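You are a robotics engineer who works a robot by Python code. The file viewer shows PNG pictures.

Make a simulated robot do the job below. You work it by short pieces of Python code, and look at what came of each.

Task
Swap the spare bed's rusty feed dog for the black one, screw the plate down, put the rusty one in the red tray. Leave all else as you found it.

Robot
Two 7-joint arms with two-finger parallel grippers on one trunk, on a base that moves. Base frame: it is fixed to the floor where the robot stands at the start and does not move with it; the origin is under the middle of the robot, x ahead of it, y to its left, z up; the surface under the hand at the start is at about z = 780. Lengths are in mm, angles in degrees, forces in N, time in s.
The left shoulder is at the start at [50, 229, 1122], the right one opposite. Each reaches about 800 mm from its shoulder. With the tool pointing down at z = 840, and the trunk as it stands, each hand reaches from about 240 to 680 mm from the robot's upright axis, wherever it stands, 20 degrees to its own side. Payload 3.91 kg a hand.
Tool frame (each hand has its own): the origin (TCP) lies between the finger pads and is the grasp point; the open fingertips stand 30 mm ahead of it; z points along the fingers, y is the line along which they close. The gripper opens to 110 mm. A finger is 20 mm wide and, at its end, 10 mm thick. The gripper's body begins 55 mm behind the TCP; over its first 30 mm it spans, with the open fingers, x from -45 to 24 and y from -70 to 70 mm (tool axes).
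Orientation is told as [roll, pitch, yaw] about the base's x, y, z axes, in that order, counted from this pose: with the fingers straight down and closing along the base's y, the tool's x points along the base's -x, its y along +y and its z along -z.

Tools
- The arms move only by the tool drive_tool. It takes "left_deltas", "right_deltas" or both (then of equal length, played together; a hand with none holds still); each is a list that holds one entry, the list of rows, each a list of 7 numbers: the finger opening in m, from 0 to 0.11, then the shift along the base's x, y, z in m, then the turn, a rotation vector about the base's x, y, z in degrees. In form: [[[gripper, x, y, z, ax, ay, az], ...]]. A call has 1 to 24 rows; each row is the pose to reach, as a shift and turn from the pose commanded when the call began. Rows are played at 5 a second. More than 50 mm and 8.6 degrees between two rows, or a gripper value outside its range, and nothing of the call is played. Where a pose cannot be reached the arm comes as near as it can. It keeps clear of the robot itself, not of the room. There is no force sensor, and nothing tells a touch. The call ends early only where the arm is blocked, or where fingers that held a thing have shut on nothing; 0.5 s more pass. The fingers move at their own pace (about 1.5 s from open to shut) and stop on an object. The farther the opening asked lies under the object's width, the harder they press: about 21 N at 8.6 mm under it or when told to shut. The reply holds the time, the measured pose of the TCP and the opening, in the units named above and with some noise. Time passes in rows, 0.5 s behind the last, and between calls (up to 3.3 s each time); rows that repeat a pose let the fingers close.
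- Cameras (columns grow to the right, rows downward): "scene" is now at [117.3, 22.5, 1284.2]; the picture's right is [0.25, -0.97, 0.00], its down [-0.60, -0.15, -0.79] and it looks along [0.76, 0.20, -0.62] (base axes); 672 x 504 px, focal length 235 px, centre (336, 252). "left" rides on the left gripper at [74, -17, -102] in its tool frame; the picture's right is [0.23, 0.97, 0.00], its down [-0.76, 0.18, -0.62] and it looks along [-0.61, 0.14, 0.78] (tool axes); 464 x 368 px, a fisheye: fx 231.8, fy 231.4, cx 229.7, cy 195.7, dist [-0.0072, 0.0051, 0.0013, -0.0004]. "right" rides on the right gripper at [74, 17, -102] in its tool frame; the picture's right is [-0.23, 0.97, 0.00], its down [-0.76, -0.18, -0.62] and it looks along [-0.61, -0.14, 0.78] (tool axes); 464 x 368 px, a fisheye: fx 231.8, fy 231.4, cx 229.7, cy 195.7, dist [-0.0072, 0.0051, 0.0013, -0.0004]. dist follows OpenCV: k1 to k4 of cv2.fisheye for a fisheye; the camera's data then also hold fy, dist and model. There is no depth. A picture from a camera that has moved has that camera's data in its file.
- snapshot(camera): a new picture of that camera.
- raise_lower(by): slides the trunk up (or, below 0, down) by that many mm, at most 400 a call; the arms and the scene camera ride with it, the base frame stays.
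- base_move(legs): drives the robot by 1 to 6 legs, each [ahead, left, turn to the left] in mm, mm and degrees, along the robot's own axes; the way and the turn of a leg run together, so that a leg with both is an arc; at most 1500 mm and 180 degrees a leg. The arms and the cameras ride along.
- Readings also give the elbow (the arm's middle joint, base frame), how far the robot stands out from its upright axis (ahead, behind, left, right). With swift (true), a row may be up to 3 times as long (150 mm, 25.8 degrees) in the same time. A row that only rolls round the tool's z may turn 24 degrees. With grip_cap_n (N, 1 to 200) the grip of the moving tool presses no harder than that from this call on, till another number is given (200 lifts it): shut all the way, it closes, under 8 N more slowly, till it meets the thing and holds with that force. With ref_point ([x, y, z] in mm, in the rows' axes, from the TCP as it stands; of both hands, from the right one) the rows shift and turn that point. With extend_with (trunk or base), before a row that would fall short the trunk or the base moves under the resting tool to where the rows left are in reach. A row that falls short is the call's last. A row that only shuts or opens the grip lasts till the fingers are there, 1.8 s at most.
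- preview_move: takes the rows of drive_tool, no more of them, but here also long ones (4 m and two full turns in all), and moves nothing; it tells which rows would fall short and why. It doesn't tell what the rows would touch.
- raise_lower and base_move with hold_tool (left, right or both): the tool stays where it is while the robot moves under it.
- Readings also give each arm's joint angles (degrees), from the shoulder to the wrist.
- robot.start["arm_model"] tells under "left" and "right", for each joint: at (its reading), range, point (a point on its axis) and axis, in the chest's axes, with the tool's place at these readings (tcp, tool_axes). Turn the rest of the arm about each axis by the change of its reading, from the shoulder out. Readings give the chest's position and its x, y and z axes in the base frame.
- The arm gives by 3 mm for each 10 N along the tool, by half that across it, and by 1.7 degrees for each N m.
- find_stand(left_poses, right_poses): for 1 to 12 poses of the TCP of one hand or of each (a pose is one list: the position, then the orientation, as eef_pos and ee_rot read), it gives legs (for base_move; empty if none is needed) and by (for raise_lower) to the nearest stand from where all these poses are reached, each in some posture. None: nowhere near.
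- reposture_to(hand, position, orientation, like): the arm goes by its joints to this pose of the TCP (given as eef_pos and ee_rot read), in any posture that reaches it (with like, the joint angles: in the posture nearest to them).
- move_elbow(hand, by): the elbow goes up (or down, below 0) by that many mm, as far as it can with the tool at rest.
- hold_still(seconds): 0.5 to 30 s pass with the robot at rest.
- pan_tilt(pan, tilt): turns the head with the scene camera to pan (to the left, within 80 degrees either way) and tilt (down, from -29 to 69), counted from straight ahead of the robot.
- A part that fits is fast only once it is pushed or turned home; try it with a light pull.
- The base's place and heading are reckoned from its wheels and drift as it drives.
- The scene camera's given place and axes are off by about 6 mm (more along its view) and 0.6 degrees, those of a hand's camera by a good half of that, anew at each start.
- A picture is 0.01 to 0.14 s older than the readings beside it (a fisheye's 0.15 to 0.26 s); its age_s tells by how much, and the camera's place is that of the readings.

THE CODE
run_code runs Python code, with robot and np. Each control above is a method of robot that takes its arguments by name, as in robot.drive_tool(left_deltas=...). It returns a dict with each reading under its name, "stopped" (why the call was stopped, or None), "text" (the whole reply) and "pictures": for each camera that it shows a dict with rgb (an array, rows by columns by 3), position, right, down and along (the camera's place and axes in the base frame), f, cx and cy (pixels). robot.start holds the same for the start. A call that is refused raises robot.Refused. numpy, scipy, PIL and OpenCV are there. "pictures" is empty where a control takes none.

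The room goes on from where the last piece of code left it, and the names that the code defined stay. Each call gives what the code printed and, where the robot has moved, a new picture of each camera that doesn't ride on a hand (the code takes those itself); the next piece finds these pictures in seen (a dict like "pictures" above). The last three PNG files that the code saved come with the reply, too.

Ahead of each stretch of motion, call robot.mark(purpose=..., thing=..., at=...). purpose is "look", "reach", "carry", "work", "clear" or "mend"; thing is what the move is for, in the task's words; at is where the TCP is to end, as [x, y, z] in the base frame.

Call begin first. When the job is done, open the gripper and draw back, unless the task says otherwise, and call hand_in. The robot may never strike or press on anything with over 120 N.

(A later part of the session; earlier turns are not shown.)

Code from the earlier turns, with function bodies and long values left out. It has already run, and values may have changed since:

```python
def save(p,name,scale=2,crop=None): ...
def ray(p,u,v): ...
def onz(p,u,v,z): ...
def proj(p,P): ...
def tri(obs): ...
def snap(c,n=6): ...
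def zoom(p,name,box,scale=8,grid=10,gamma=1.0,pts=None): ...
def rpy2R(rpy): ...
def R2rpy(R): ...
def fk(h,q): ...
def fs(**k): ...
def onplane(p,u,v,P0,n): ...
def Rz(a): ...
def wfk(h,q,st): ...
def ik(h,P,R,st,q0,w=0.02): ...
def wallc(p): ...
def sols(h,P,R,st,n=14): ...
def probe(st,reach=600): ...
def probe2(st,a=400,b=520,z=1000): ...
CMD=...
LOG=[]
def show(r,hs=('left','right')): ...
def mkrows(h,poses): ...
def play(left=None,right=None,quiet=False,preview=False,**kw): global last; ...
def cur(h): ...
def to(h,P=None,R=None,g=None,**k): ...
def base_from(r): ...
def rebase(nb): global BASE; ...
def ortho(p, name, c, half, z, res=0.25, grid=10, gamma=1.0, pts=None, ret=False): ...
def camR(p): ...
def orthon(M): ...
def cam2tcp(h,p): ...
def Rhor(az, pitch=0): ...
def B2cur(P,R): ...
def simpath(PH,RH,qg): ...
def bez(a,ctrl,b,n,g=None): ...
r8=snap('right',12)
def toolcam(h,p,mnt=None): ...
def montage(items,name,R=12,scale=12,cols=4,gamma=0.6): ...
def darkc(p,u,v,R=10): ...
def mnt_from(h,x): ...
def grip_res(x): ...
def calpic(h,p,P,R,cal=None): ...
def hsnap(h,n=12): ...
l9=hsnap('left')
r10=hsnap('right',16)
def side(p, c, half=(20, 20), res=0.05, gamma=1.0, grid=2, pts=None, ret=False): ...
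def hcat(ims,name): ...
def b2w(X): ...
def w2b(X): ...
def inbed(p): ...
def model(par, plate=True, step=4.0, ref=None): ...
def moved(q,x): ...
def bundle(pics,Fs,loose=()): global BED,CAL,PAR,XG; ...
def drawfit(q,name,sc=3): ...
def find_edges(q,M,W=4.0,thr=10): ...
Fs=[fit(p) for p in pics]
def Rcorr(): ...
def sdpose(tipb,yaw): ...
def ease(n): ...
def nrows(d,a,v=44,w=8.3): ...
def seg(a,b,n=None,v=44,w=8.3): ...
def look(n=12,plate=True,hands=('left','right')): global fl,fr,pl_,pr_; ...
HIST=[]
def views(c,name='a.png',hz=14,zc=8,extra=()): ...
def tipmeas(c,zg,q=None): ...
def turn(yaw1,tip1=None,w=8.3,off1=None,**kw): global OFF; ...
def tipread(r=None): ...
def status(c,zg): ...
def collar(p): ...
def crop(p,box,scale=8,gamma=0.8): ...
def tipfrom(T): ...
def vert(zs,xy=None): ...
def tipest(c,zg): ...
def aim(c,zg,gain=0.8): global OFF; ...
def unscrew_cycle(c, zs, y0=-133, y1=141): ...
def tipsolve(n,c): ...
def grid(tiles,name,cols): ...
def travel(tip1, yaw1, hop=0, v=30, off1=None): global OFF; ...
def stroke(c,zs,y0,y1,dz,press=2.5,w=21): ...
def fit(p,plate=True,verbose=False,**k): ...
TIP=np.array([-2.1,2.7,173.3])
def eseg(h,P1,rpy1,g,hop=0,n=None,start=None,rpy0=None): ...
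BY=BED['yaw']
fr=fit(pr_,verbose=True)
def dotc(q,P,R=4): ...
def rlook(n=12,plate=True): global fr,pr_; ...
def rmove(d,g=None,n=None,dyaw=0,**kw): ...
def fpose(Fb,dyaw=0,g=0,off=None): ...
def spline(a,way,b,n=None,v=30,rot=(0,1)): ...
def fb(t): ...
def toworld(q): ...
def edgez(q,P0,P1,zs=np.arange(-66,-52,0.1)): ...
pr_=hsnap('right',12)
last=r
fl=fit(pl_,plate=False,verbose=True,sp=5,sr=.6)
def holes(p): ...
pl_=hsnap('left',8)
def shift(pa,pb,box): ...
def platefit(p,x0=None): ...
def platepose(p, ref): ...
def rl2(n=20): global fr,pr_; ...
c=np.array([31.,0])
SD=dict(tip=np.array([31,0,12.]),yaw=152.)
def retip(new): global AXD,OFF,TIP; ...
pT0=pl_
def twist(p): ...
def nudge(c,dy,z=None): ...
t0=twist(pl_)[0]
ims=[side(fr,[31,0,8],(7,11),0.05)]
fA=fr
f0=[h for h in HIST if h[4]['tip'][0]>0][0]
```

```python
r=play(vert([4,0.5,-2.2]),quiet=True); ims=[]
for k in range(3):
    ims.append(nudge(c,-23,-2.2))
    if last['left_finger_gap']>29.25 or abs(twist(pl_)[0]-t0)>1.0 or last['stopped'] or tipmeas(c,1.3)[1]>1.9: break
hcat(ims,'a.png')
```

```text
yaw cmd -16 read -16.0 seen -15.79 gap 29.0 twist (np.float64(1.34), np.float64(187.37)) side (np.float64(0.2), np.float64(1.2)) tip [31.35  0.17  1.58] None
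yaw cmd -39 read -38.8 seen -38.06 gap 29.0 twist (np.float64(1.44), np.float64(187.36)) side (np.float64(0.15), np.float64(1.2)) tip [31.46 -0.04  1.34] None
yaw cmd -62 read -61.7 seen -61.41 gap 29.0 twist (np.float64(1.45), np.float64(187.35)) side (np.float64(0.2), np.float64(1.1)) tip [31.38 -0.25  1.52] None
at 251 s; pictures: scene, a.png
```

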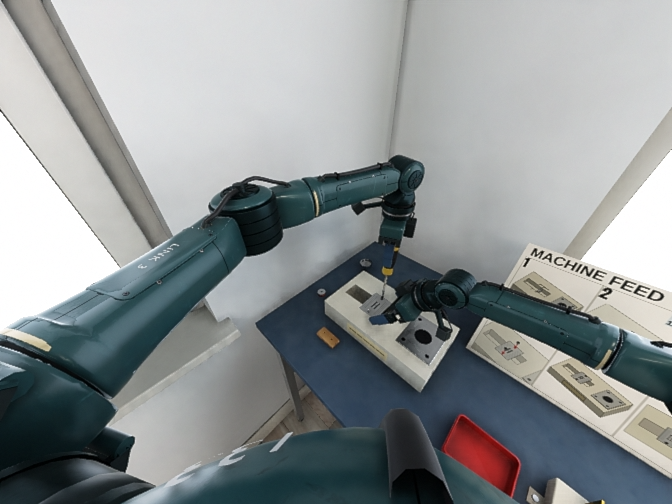

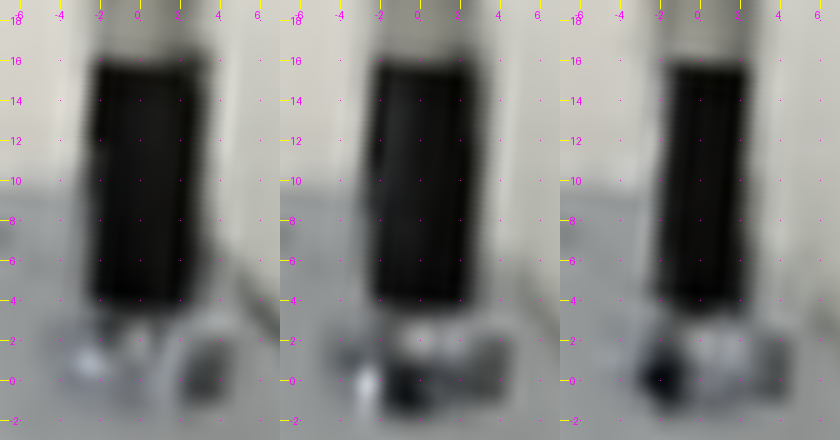

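```python
ims=[]
for k in range(3):
    ims.append(nudge(c,-24,-2.2))
    if last['left_finger_gap']>29.25 or abs(twist(pl_)[0]-t0)>1.0 or last['stopped'] or tipmeas(c,1.3)[1]>1.9: break
hcat(ims,'a.png')
```

```text
yaw cmd -86 read -84.9 seen -84.18 gap 29.0 twist (np.float64(1.32), np.float64(187.55)) side (np.float64(0.1), np.float64(1.2)) tip [31.97 -0.11  1.27] None
yaw cmd -110 read -109.0 seen -108.68 gap 29.3 twist (np.float64(1.14), np.float64(187.98)) side (np.float64(0.1), np.float64(1.1)) tip [31.87 -0.56  1.07] None
at 254 s; pictures: scene, a.png
```

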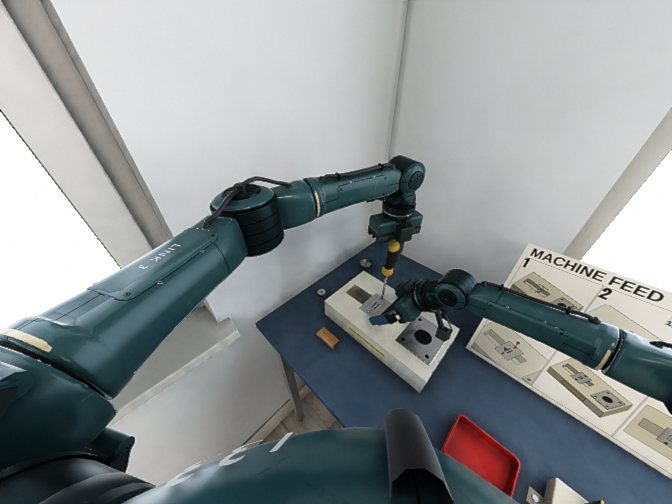

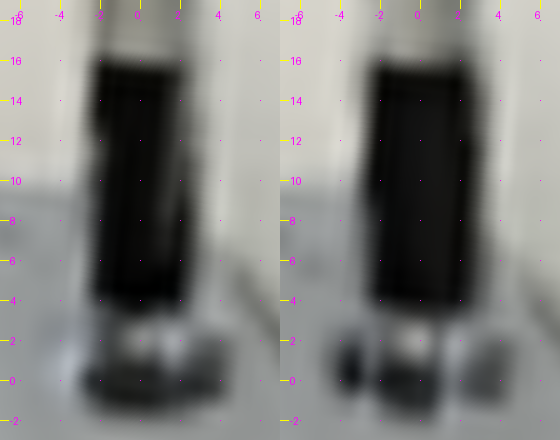

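```python
SD['yaw']=-108.
r=play(vert([-0.5,3.3,8,9,9.1]),quiet=True); look(24); status(c,9); fB=fr; print(twist(pl_),last['left_finger_gap'])
hcat([side(f,[31,0,3],(7,7),0.035) for f in (Fs[5],f0[3],fA,fB)],'a.png')
```

```text
side (np.float64(-0.65), np.float64(8.7)) leftcam [30.95 -1.15  8.49] read [32.1 -0.7  9.6] cmd [30.3 -0.8  9.1] -108.0
(np.float64(1.09), np.float64(187.96)) 29.3
at 255 s; pictures: scene, a.png
```

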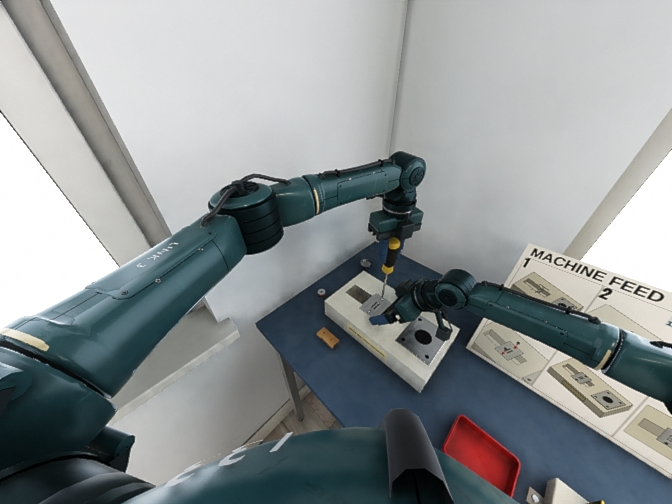

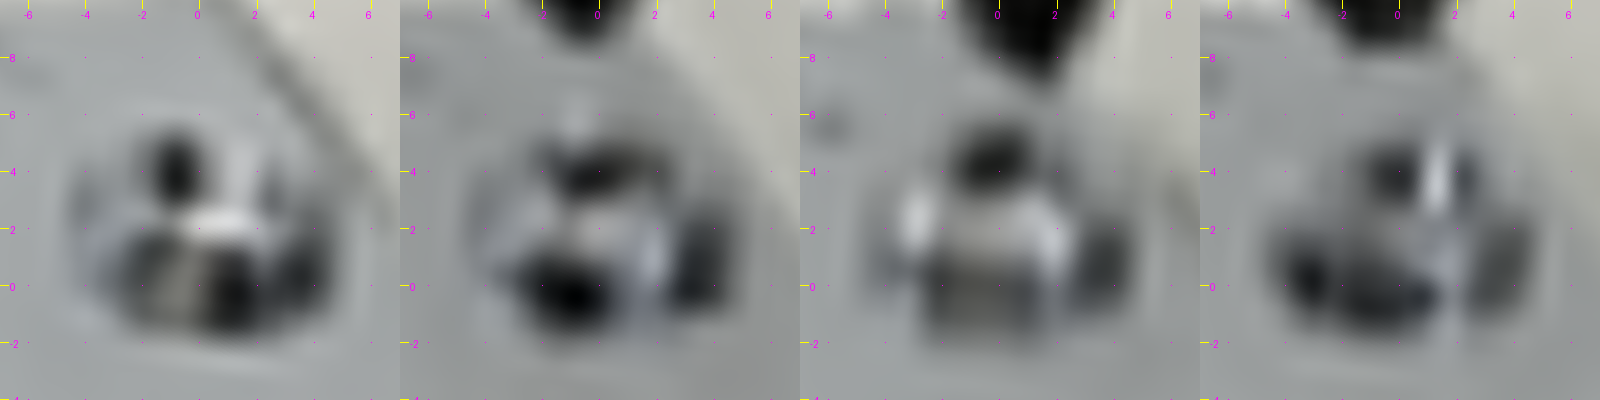

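```python
pchk=pl_
print(tipsolve(4,c))
hcat([crop(p,(195,120,275,240),5,0.6) for p in (pT0,pchk)],'a.png')
```

```text
yaw -62 du -0.23 dz -0.4 (np.float64(232.72), np.float32(127.44))
  yaw -86 du -0.86 dz -0.1 (np.float64(232.71), np.float32(127.7))
  yaw -110 du -0.94 dz 0.0 (np.float64(231.19), np.float32(127.29))
  yaw -108.0 du -0.87 dz 0.2 (np.float64(231.38), np.float32(127.29))
[-0.36118926 -0.82702057]
at 255 s; pictures: a.png
```

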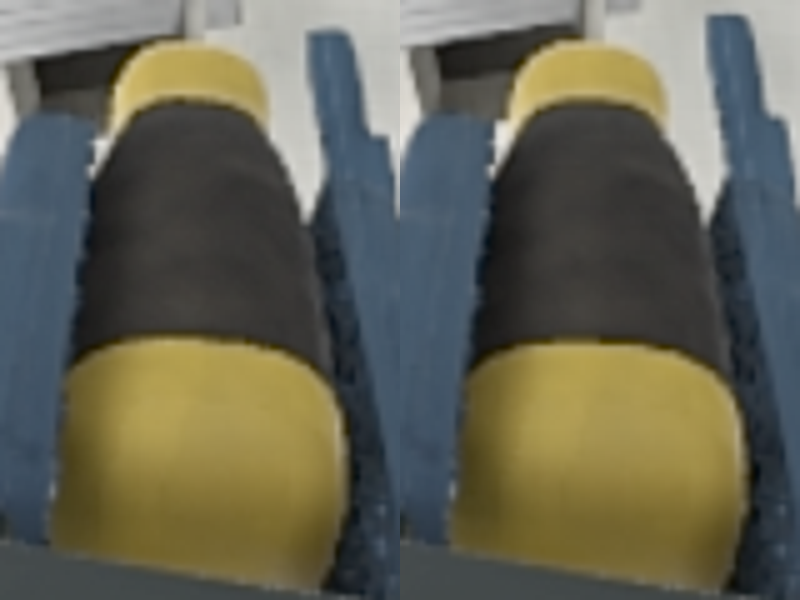

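```python
print(tipfrom([31,0,1.1]) if False else (np.array([31,0,1.15])-HIST[-2][1]['tcpb'][0])@HIST[-2][1]['tcpb'][1])
TIP=np.array([-1.3,0.3,173.0]); AXD=TIP.copy()
c=np.array([-31.,0])
robot.mark(purpose="work",thing="near plate screw",at=[float(x) for x in sdpose([-31,0,3],141)[0]])
tl=travel([-31,0,12],141,hop=4,off1=[0.2,-0.9,0])
r=play(tl); look(16); status(c,12); views([-31,0,0],zc=10)
```

```text
[ -1.27056929   0.23182686 173.07403468]
left t 258.8 pos [669.6, 143.6, 1022.9] cmd [ 668.4  144.4 1023.1] rot [-0.2, 0.3, 140.9] cmd [ -0.1   0.4 141. ] gap 29.3 q [89.1, 14.0, -86.2, 73.6, 88.1, -92.9, 165.6] elb [389.0, 253.8, 1198.4]
side (np.float64(-0.1), np.float64(11.5)) leftcam [-30.73   0.24  12.3 ] read [-29.8  -1.3  11.8] cmd [-30.8  -0.9  12. ] 141
at 259 s; pictures: scene, a.png
```

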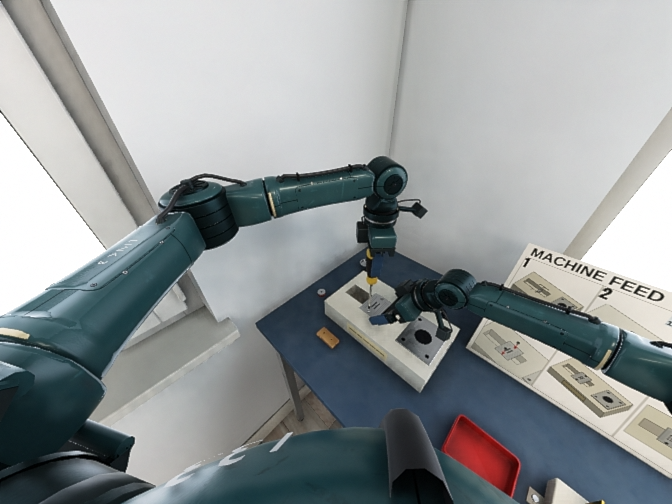

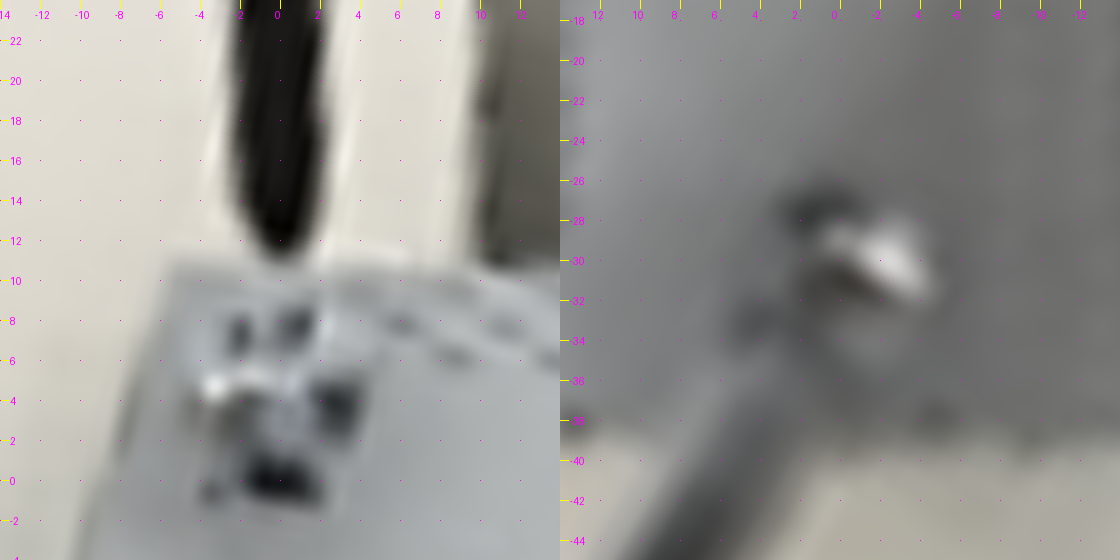

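```python
aim(c,11.5)
tl=vert([9,6,3.6,2.3])+turn(-190,[-31,0,1.6],w=21); print(len(tl))
r=play(tl); look(12); status(c,4); print(tipfrom([-31,0,3.7]))
ims=[side(fr,[-31,0,10],(8,14),0.05)]; hcat(ims,'a.png')
```

```text
aim err [-0.04  0.22] z 12.3
24
left t 264.0 pos [670.6, 143.9, 1016.0] cmd [ 668.5  144.2 1012.7] rot [-0.5, 0.2, 169.6] cmd [ -0.1   0.4 170. ] gap 29.3 q [89.0, 14.0, -87.7, 73.7, 88.1, -91.6, -165.5] elb [389.2, 252.7, 1197.4]
side (np.float64(-0.35), np.float64(4.1)) leftcam [-31.26   0.22   3.72] read [-29.   -0.2   4.9] cmd [-30.8  -1.1   1.6] -190
[ -0.98880764   0.45003093 173.01785613]
at 264 s; pictures: scene, a.png
```

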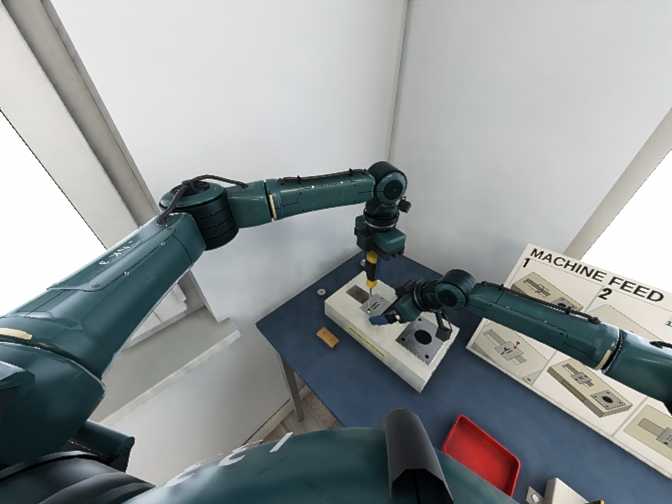

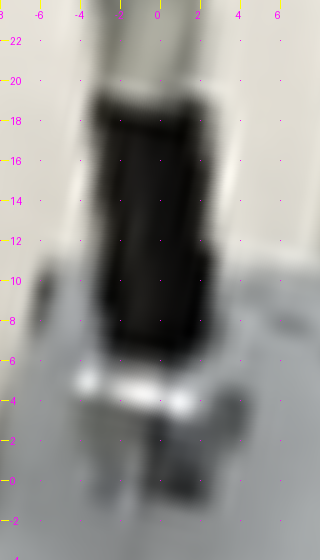

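```python
def lag(): return (last['left_ee_rot'][2]-SD['yaw']+180)%360-180
for zs in (3.85,3.25,2.65,2.05):
    ims.append(stroke(c,zs,86,-190,-0.6,press=2.7)); print('lag',round(lag(),1))
    u,z=tipmeas(c,zs)
    if abs(u)>1 or abs(z-zs+0.6)>0.8 or lag()>0.7: print('unexpected'); break
hcat(ims,'a.png')
```

```text
aim err [0.21 0.27] z 10.08
side (np.float64(-0.25), np.float64(3.35)) leftcam [-31.34   0.39   3.31] read [-29.5  -0.8   2.9] cmd [-30.9  -1.3   0.5] -190
(np.float64(232.64), np.float32(127.66)) 29.3 [89.9, 14.0, -89.2, 73.6, 89.5, -90.6, -165.3] [ -0.87   0.6  173.06]
lag -0.2
aim err [0.63 0.48] z 8.84
side (np.float64(-0.3), np.float64(2.75)) leftcam [-31.26   0.31   2.64] read [-30.9  -0.9   3.2] cmd [-31.4  -1.7  -0.1] -190
(np.float64(232.64), np.float32(127.65)) 29.3 [90.0, 14.3, -89.6, 74.4, 89.3, -90.1, -164.7] [ -0.98   0.54 172.99]
lag 0.0
aim err [-0.94 -1.03] z 8.74
side (np.float64(-0.3), np.float64(2.05)) leftcam [-31.38   0.22   2.36] read [-31.2   0.3   1.6] cmd [-30.7  -0.9  -0.7] -190
(np.float64(232.62), np.float32(127.7)) 29.3 [90.1, 14.2, -89.8, 73.7, 89.9, -89.9, -165.2] [ -0.88   0.43 173.31]
lag 0.0
aim err [1.06 0.39] z 8.6
side (np.float64(-0.35), np.float64(1.45)) leftcam [-31.31   0.2    1.7 ] read [-29.   -0.5   1. ] cmd [-31.5  -1.2  -1.3] -190
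(np.float64(232.64), np.float32(127.81)) 29.3 [89.6, 14.4, -89.4, 74.2, 89.1, -90.0, -164.9] [ -0.95   0.43 173.25]
lag -0.1
at 295 s; pictures: scene, a.png
```

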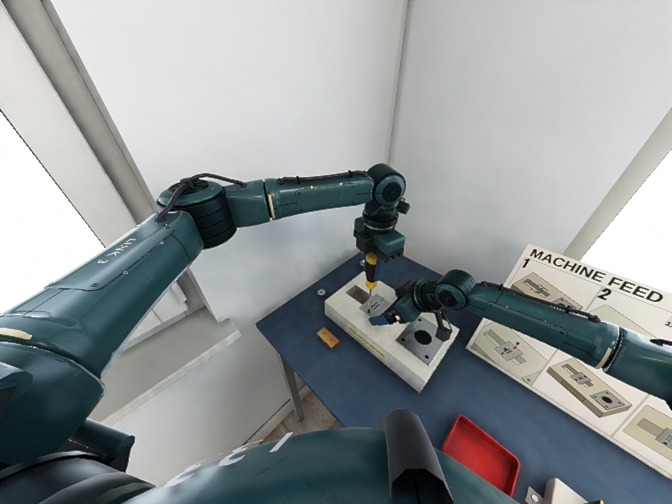

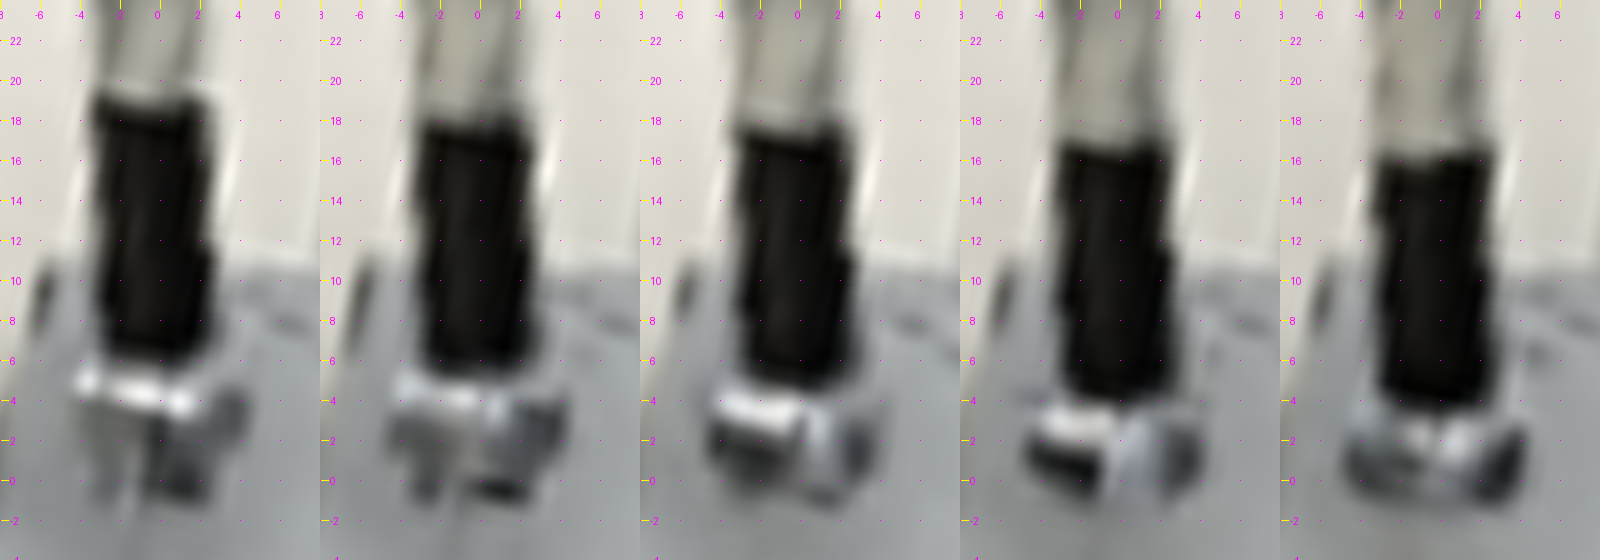

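```python
retip([-0.95,0.45,173.1])
r=play(vert([3.3,8])+turn(86,w=23),quiet=True); look(24); aim(c,8); fA2=fr
r=play(vert([4,0.5,-2.2]),quiet=True); ims=[]
for k in range(8):
    ims.append(nudge(c,-24,-2.2))
    if lag()>0.7 or last['stopped'] or tipmeas(c,1.3)[1]>2.2: break
hcat(ims[-5:],'a.png')
```

```text
aim err [-0.52  0.47] z 7.36
yaw cmd 62 read 61.8 seen 62.25 gap 29.3 twist (np.float64(1.0), np.float64(188.28)) side (np.float64(0.05), np.float64(1.7)) tip [-31.     0.18   0.72] None
yaw cmd 38 read 37.9 seen 38.46 gap 29.3 twist (np.float64(1.04), np.float64(188.28)) side (np.float64(-0.0), np.float64(1.6)) tip [-30.91  -0.02   1.34] None
yaw cmd 14 read 14.1 seen 14.34 gap 29.3 twist (np.float64(1.06), np.float64(188.26)) side (np.float64(-0.0), np.float64(1.3)) tip [-30.97  -0.04   1.39] None
yaw cmd -10 read -9.7 seen -8.87 gap 29.3 twist (np.float64(1.07), np.float64(188.24)) side (np.float64(-0.0), np.float64(1.1)) tip [-31.09   0.06   1.14] None
yaw cmd -34 read -34.0 seen -33.99 gap 29.3 twist (np.float64(1.18), np.float64(188.26)) side (np.float64(0.15), np.float64(1.1)) tip [-30.88  -0.09   0.92] None
yaw cmd -58 read -57.6 seen -56.37 gap 29.3 twist (np.float64(1.28), np.float64(188.27)) side (np.float64(-0.05), np.float64(1.1)) tip [-30.93  -0.31   0.99] None
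yaw cmd -82 read -81.2 seen -80.99 gap 29.3 twist (np.float64(1.23), np.float64(188.3)) side (np.float64(-0.1), np.float64(1.0)) tip [-31.07  -0.32   1.18] None
at 308 s; pictures: scene, a.png
```

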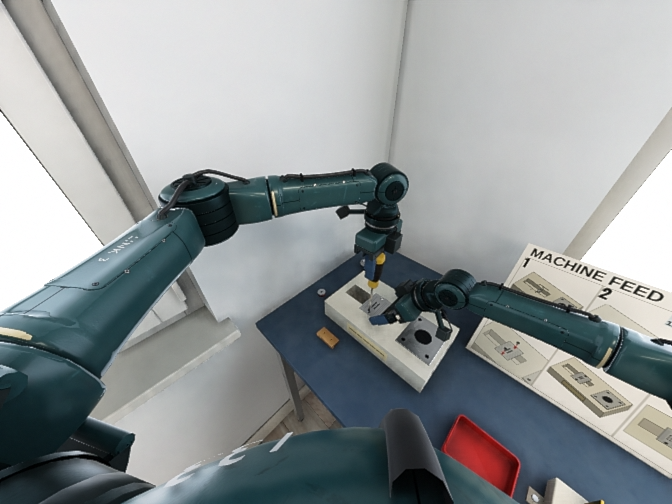

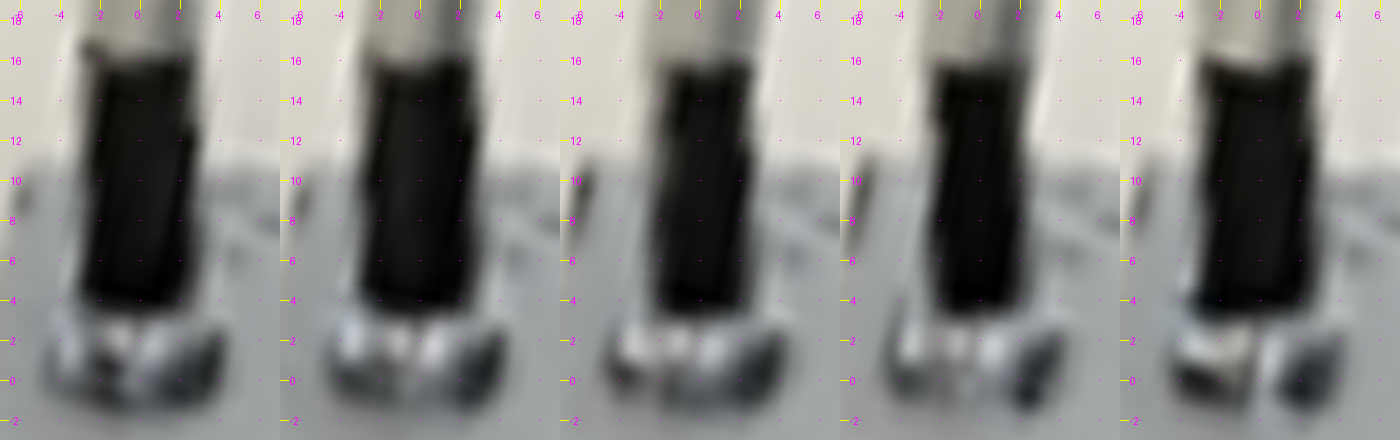

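```python
ims.append(nudge(c,-24,-2.6)); hcat(ims[-3:],'a.png')
print([(round(R2rpy(cm['left']['R'])[2],1),rd['left_ee_rot'][2]) for cm,rd in LOG[-6:]])
```

```text
yaw cmd -106 read -104.8 seen -104.12 gap 29.3 twist (np.float64(0.94), np.float64(188.57)) side (np.float64(-0.15), np.float64(1.2)) tip [-30.72  -0.26   1.22] None
[(np.float64(14.0), 14.1), (np.float64(-10.0), -9.7), (np.float64(-34.0), -34.0), (np.float64(-58.0), -57.6), (np.float64(-82.0), -81.2), (np.float64(-106.0), -104.8)]
at 310 s; pictures: scene, a.png
```

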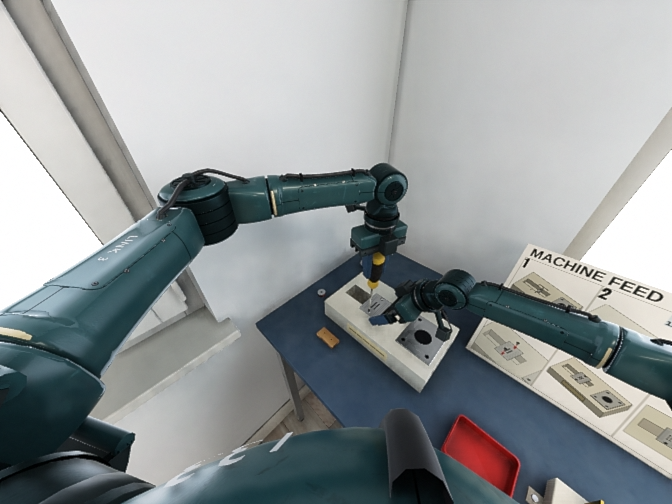

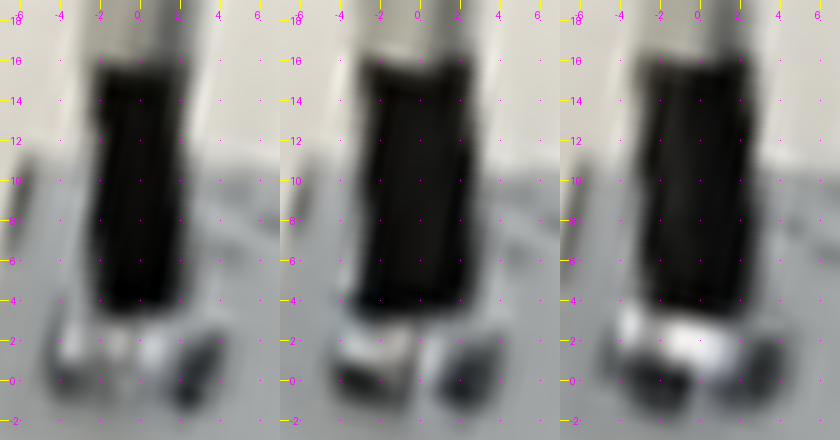

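```python
robot.mark(purpose="clear",thing="near plate screw",at=[float(x) for x in sdpose([-31,0,45],-18)[0]])
SD['yaw']=-104.
tl=vert([-0.5,3.3,8,16])+travel([-31,0,45],-18,v=14)
r=play(tl); look(24)
hcat([side(f,[x,0,3],(7,7),0.04) for x in (-31,31) for f in (Fs[5],fr)],'a.png')
hcat([crop(r10,(165,100,295,190),5),crop(pr_,(165,100,295,190),5)],'b.png')
hcat([ortho(toworld(Fs[0]),None,(610,-200),(90,100),z,0.3,grid=10) for z in (783,805)],'c.png')
```

```text
left t 312.3 pos [668.6, 143.0, 1056.4] cmd [ 668.5  143.5 1056.2] rot [-0.1, 0.0, -18.1] cmd [ -0.1   0.3 -18. ] gap 29.3 q [95.8, 13.7, -90.6, 72.8, 95.2, -92.4, 6.3] elb [388.2, 249.3, 1233.1]
at 312 s; pictures: scene, a.png, b.png, c.png
```

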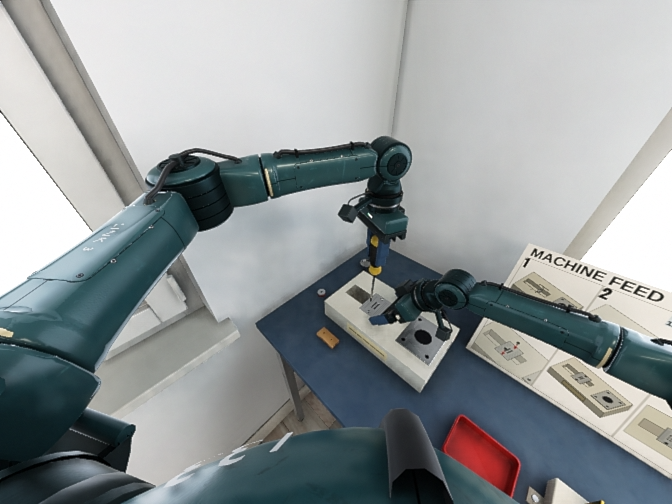

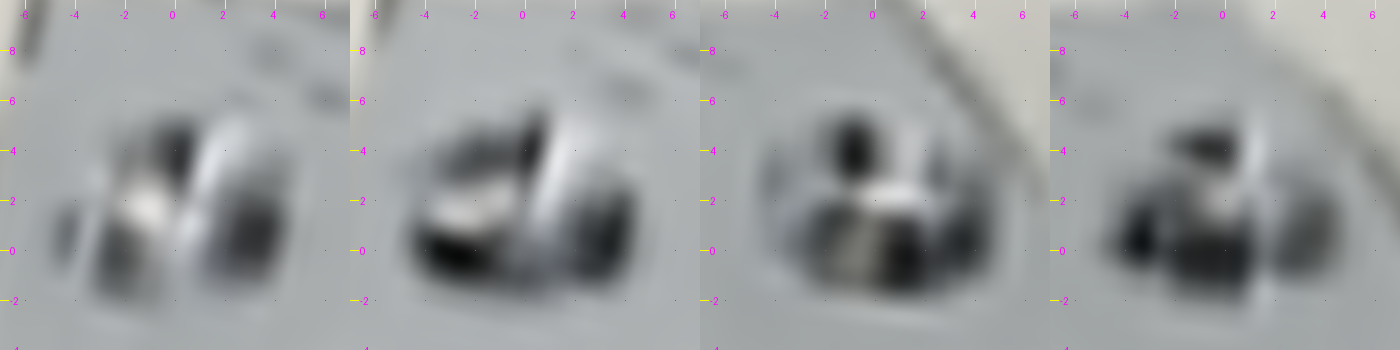

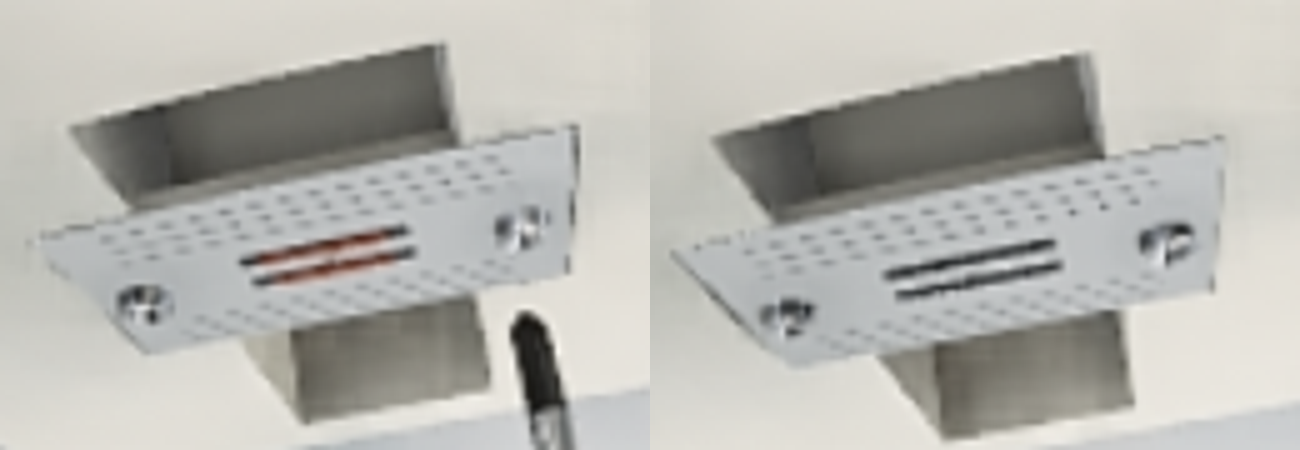

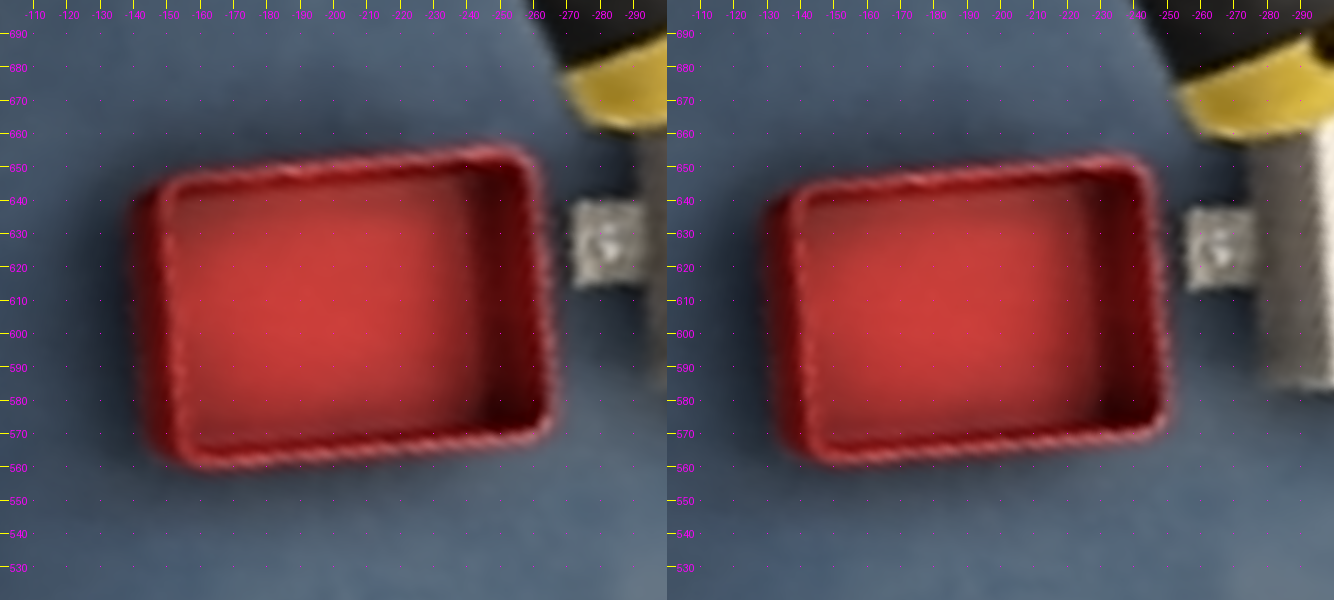

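```python
robot.mark(purpose="reach",thing="rusty feed dog",at=[553.5,-95.5,811])
a=cur('right')
tr=spline(a,[[698,60,900],[600,-60,900],[554,-95,890],[554,-95.5,860]],([554,-95.5,835],rpy2R([0,0,50]),34),v=40)
es=ease(len(tr)); tr=[(P,rpy2R(np.array([0,-38,95.])+np.array([0,38,-45.])*min(1,e/0.9)),34) for (P,R,g),e in zip(tr,es)]
print(np.array([P+R@[0,0,30] for P,R,g in tr]).round()); play(right=tr,preview=True)
r=play(right=tr); p=hsnap('right',12); pR0=p
hcat([ortho(p,None,(553,-95),(30,30),784.3,0.1,grid=5)],'a.png'); print(p['tcp'][0])
```

```text
[[701.  94. 867.]
 [685.  61. 872.]
 [665.  29. 873.]
 [643.  -2. 872.]
 [619. -32. 870.]
 [593. -61. 868.]
 [565. -86. 860.]
 [554. -95. 830.]
 [554. -96. 809.]
 [554. -96. 805.]]
10 rows: every row is in reach
right t 314.6 pos [552.0, -94.6, 833.5] cmd [554.  -95.5 835. ] rot [0.2, -0.3, 49.9] cmd [ 0.  0. 50.] gap 33.8 q [56.8, 35.4, -93.2, 122.5, 54.8, -86.0, 74.0] elb [702.6, -351.1, 1054.4]
[551.58920955 -94.94515896 833.48913867]
at 315 s; pictures: scene, a.png
```

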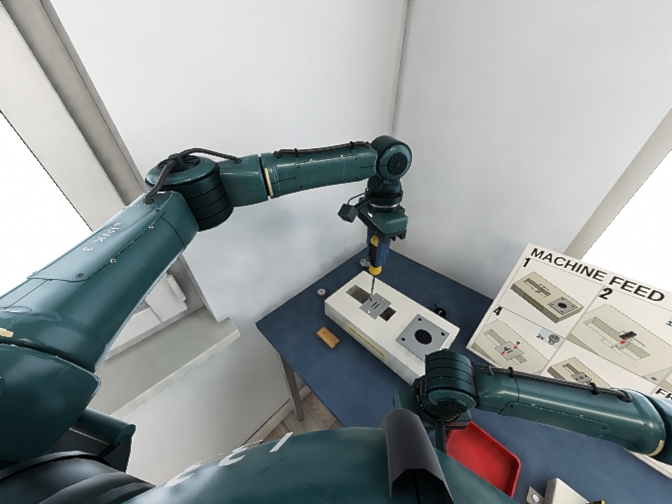

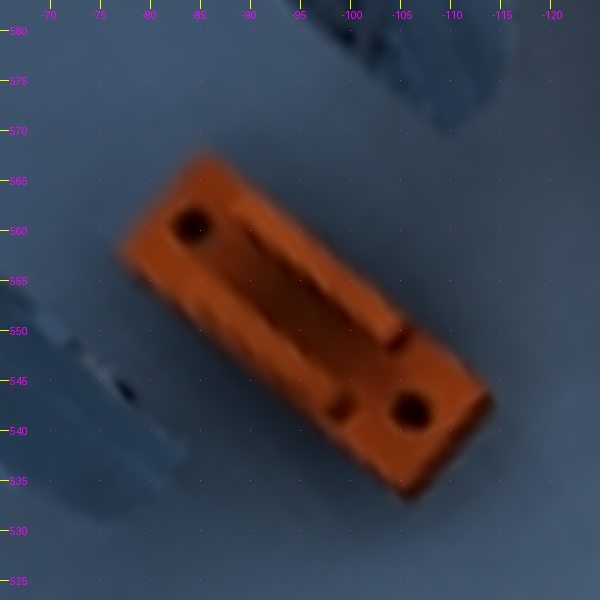

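```python
P=np.array([553.6,-95.8,811.5]); R=CMD['right']['R']
r=play(right=to('right',P,g=26,n=4)+[(P,R,0)])
assert 12<r['right_finger_gap']<15
robot.mark(purpose="carry",thing="rusty feed dog",at=[609,-194,813])
tr=spline(cur('right'),[P+[0,0,42],[580,-145,856],[609,-194,853]],([609,-194,813.2],R,0),v=26)
print(np.array([t[0] for t in tr]).round()); play(right=tr,preview=True)
r=play(right=tr); p=hsnap('right',8); save(p,'a.png',2)
```

```text
right t 316.3 pos [551.3, -93.9, 810.4] cmd [553.6 -95.8 811.5] rot [0.3, -0.2, 50.0] cmd [ 0.  0. 50.] gap 13.2 q [54.7, 34.9, -94.5, 119.5, 52.1, -83.5, 72.8] elb [699.0, -354.0, 1048.4]
[[ 554.  -96.  827.]
 [ 557. -102.  849.]
 [ 568. -123.  855.]
 [ 580. -144.  855.]
 [ 592. -165.  855.]
 [ 604. -186.  850.]
 [ 609. -194.  830.]
 [ 609. -194.  816.]
 [ 609. -194.  813.]]
9 rows: every row is in reach
right t 318.4 pos [607.5, -192.5, 814.3] cmd [ 609.  -194.   813.2] rot [0.2, -0.2, 50.0] cmd [ 0.  0. 50.] gap 13.2 q [53.2, 57.8, -94.2, 127.6, 51.7, -75.1, 60.4] elb [691.1, -467.1, 1090.8]
at 318 s; pictures: scene, a.png
```

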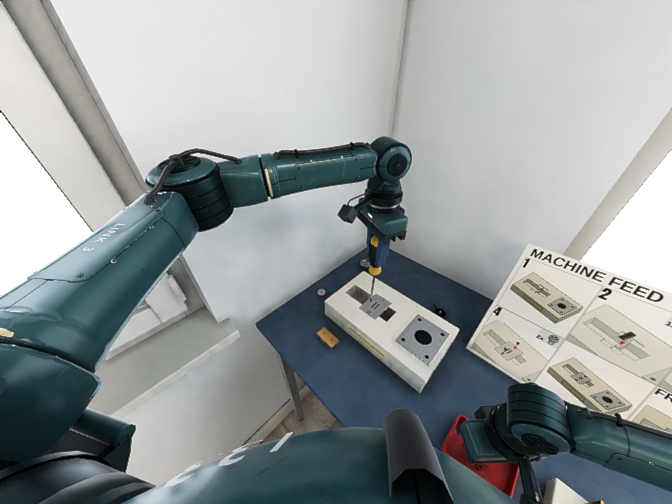

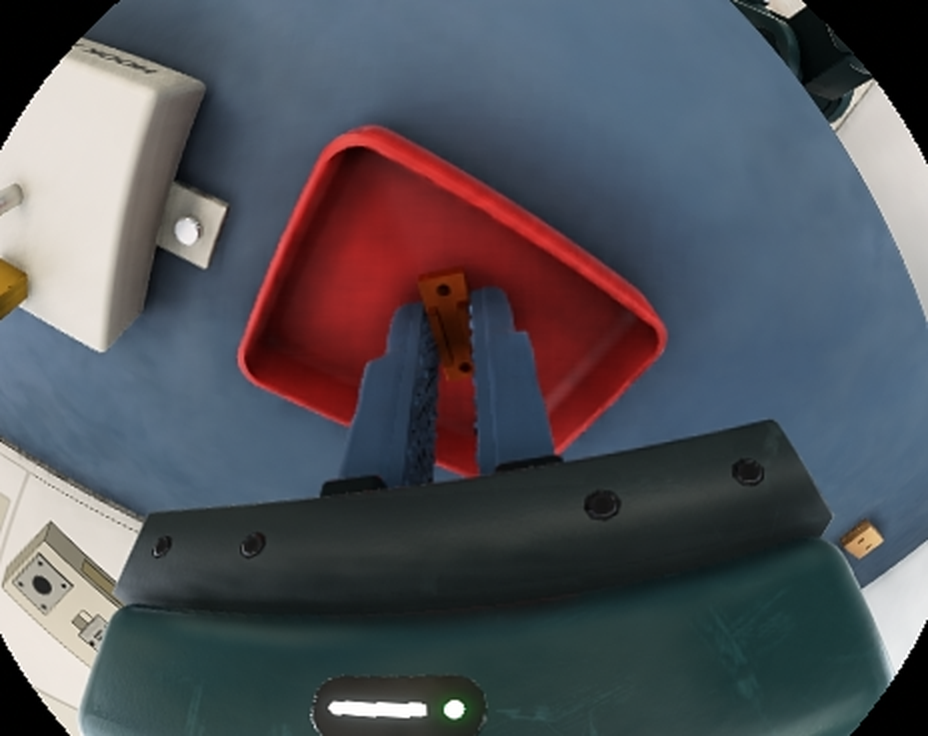

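```python
robot.mark(purpose="clear",thing="rusty feed dog",at=[609,-194,850])
a=cur('right'); r=play(right=[(a[0]+[0,0,1.5],a[1],30)],quiet=True)
robot.mark(purpose="reach",thing="screwdriver",at=[666,118,1005])
a=cur('right'); dirH=np.array([np.cos(np.radians(72)),np.sin(np.radians(72)),0]); RH=Rhor(72,2); PH=np.array([666,118.2,1005.])
W0=a[0]-a[1]@[0,0,191]; W1=PH-8*dirH-RH@[0,0,191]
n=20; tw=spline((W0,a[1],0),[W0+[0,0,50],W0+[0,35,62],W1-55*dirH+[0,0,25],W1-45*dirH],(W1,a[1],0),n=n)
es=ease(n); tr=[]
for (W,_,_),e in zip(tw,es):
    s=np.clip((e-0.12)/0.73,0,1); R=rpy2R(np.array([0,0,50.])+s*np.array([0,-88,22.])); tr.append((W+R@[0,0,191],R,30 if e<0.2 else 58))
print(np.array([np.r_[P+R@[0,0,30],P+R@[95,17,-100]] for P,R,g in tr]).round()); play(right=tr,preview=True)
```

```text
[[ 609. -194.  791.  535. -256.  921.]
 [ 609. -194.  799.  535. -256.  929.]
 [ 613. -190.  811.  537. -254.  938.]
 [ 630. -166.  825.  547. -245.  939.]
 [ 645. -138.  842.  556. -231.  940.]
 [ 658. -106.  858.  566. -211.  940.]
 [ 668.  -71.  873.  575. -187.  937.]
 [ 674.  -38.  887.  581. -163.  931.]
 [ 676.   -8.  900.  585. -139.  924.]
 [ 675.   19.  915.  587. -117.  918.]
 [ 673.   44.  930.  590.  -94.  913.]
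 [ 670.   65.  946.  592.  -73.  909.]
 [ 667.   81.  962.  596.  -53.  905.]
 [ 666.   98.  983.  602.  -31.  907.]
 [ 664.  113. 1004.  607.   -9.  914.]
 [ 668.  124. 1004.  610.    2.  914.]
 [ 670.  132. 1004.  613.   10.  914.]
 [ 672.  136. 1004.  615.   15.  914.]
 [ 673.  139. 1004.  615.   17.  914.]
 [ 673.  139. 1004.  615.   18.  914.]]
20 rows: every row is in reach
at 319 s; pictures: scene
```

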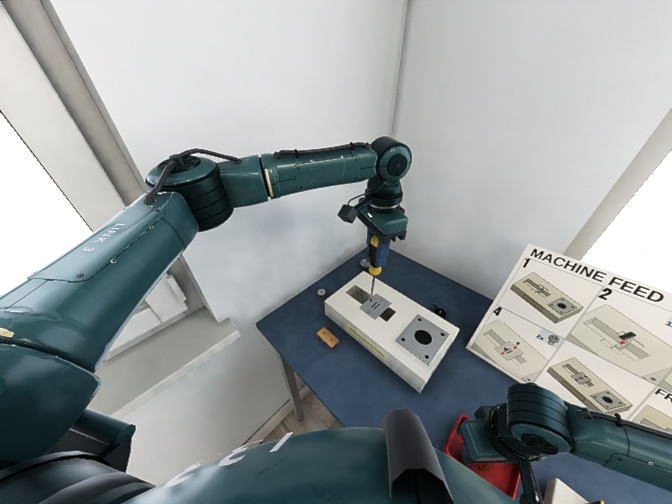

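```python
r=play(right=tr); show(r,['left']); pl_=hsnap('left',10); pr_=hsnap('right',10)
hcat([crop(l9,(140,80,290,200),5),crop(pl_,(140,80,290,200),5)],'a.png')
hcat([crop(r8,(150,100,300,240),5,0.6),crop(pr_,(150,100,300,240),5,0.6)],'b.png')
```

```text
right t 323.3 pos [661.4, 110.9, 1005.3] cmd [ 663.5  110.6 1005. ] rot [2.5, -88.2, 69.5] cmd [ -0. -88.  72.] gap 58.1 q [45.0, 33.3, -75.4, 111.5, -33.0, -35.5, 84.5] elb [676.7, -361.0, 1013.1]
left t 323.3 pos [668.6, 143.2, 1056.2] cmd [ 668.5  143.5 1056.2] rot [-0.2, 0.1, -18.2] cmd [ -0.1   0.3 -18. ] gap 29.3 q [95.8, 13.7, -90.6, 72.7, 95.2, -92.5, 6.1] elb [388.4, 249.4, 1232.7]
at 323 s; pictures: scene, a.png, b.png
```

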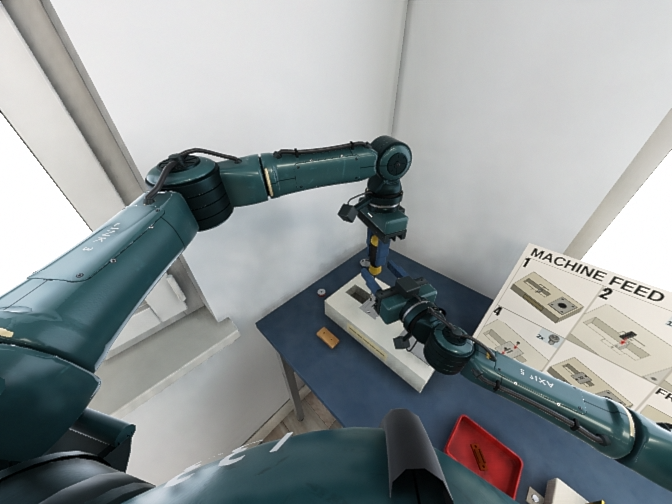

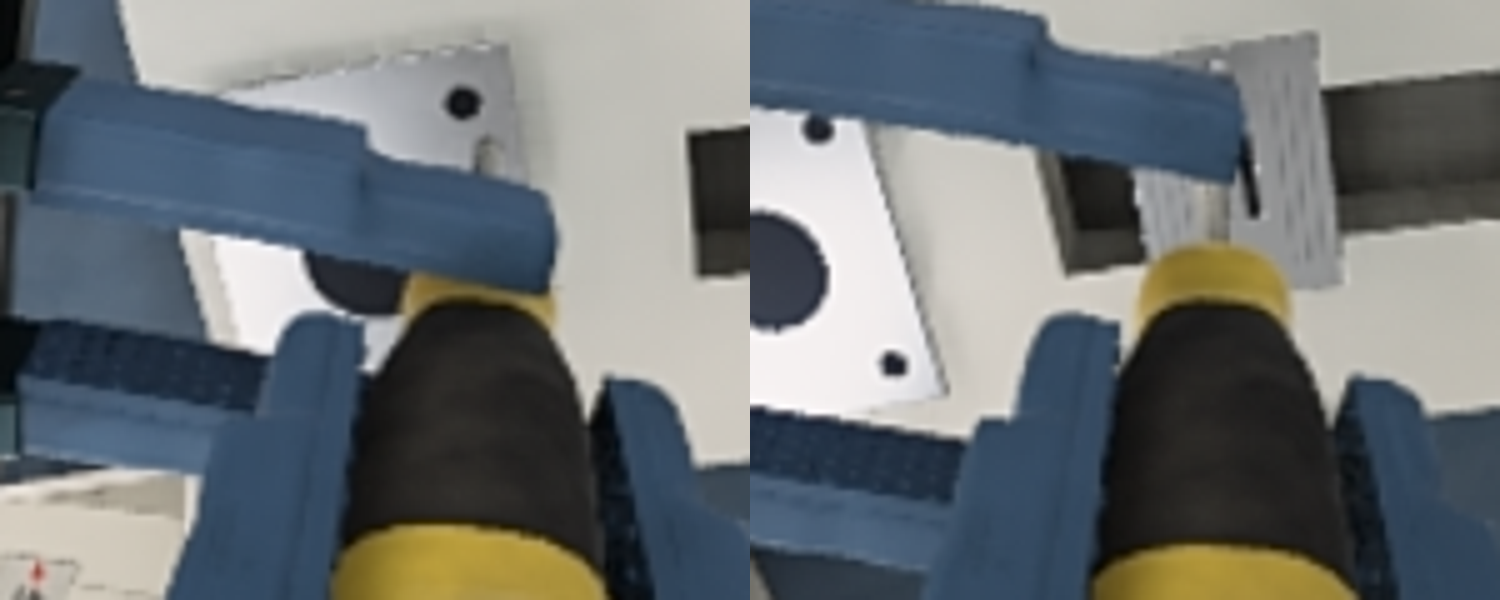

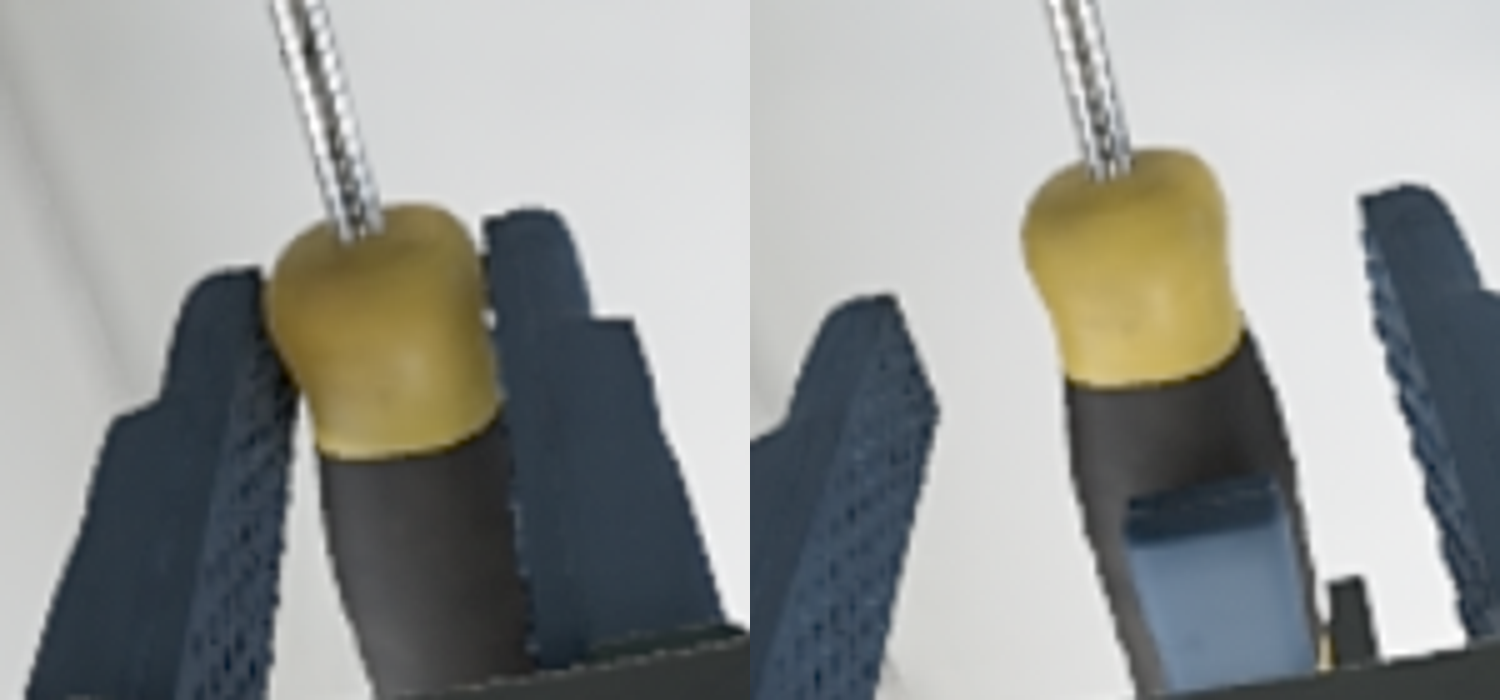

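```python
import inspect
pr=hsnap('right',8); ps=snap('scene',6); pl=hsnap('left',8)
save(pr,'a.png',2); save(ps,'b.png',2); save(pl,'c.png',2)
```

```text
at 323 s; pictures: a.png, b.png, c.png
```

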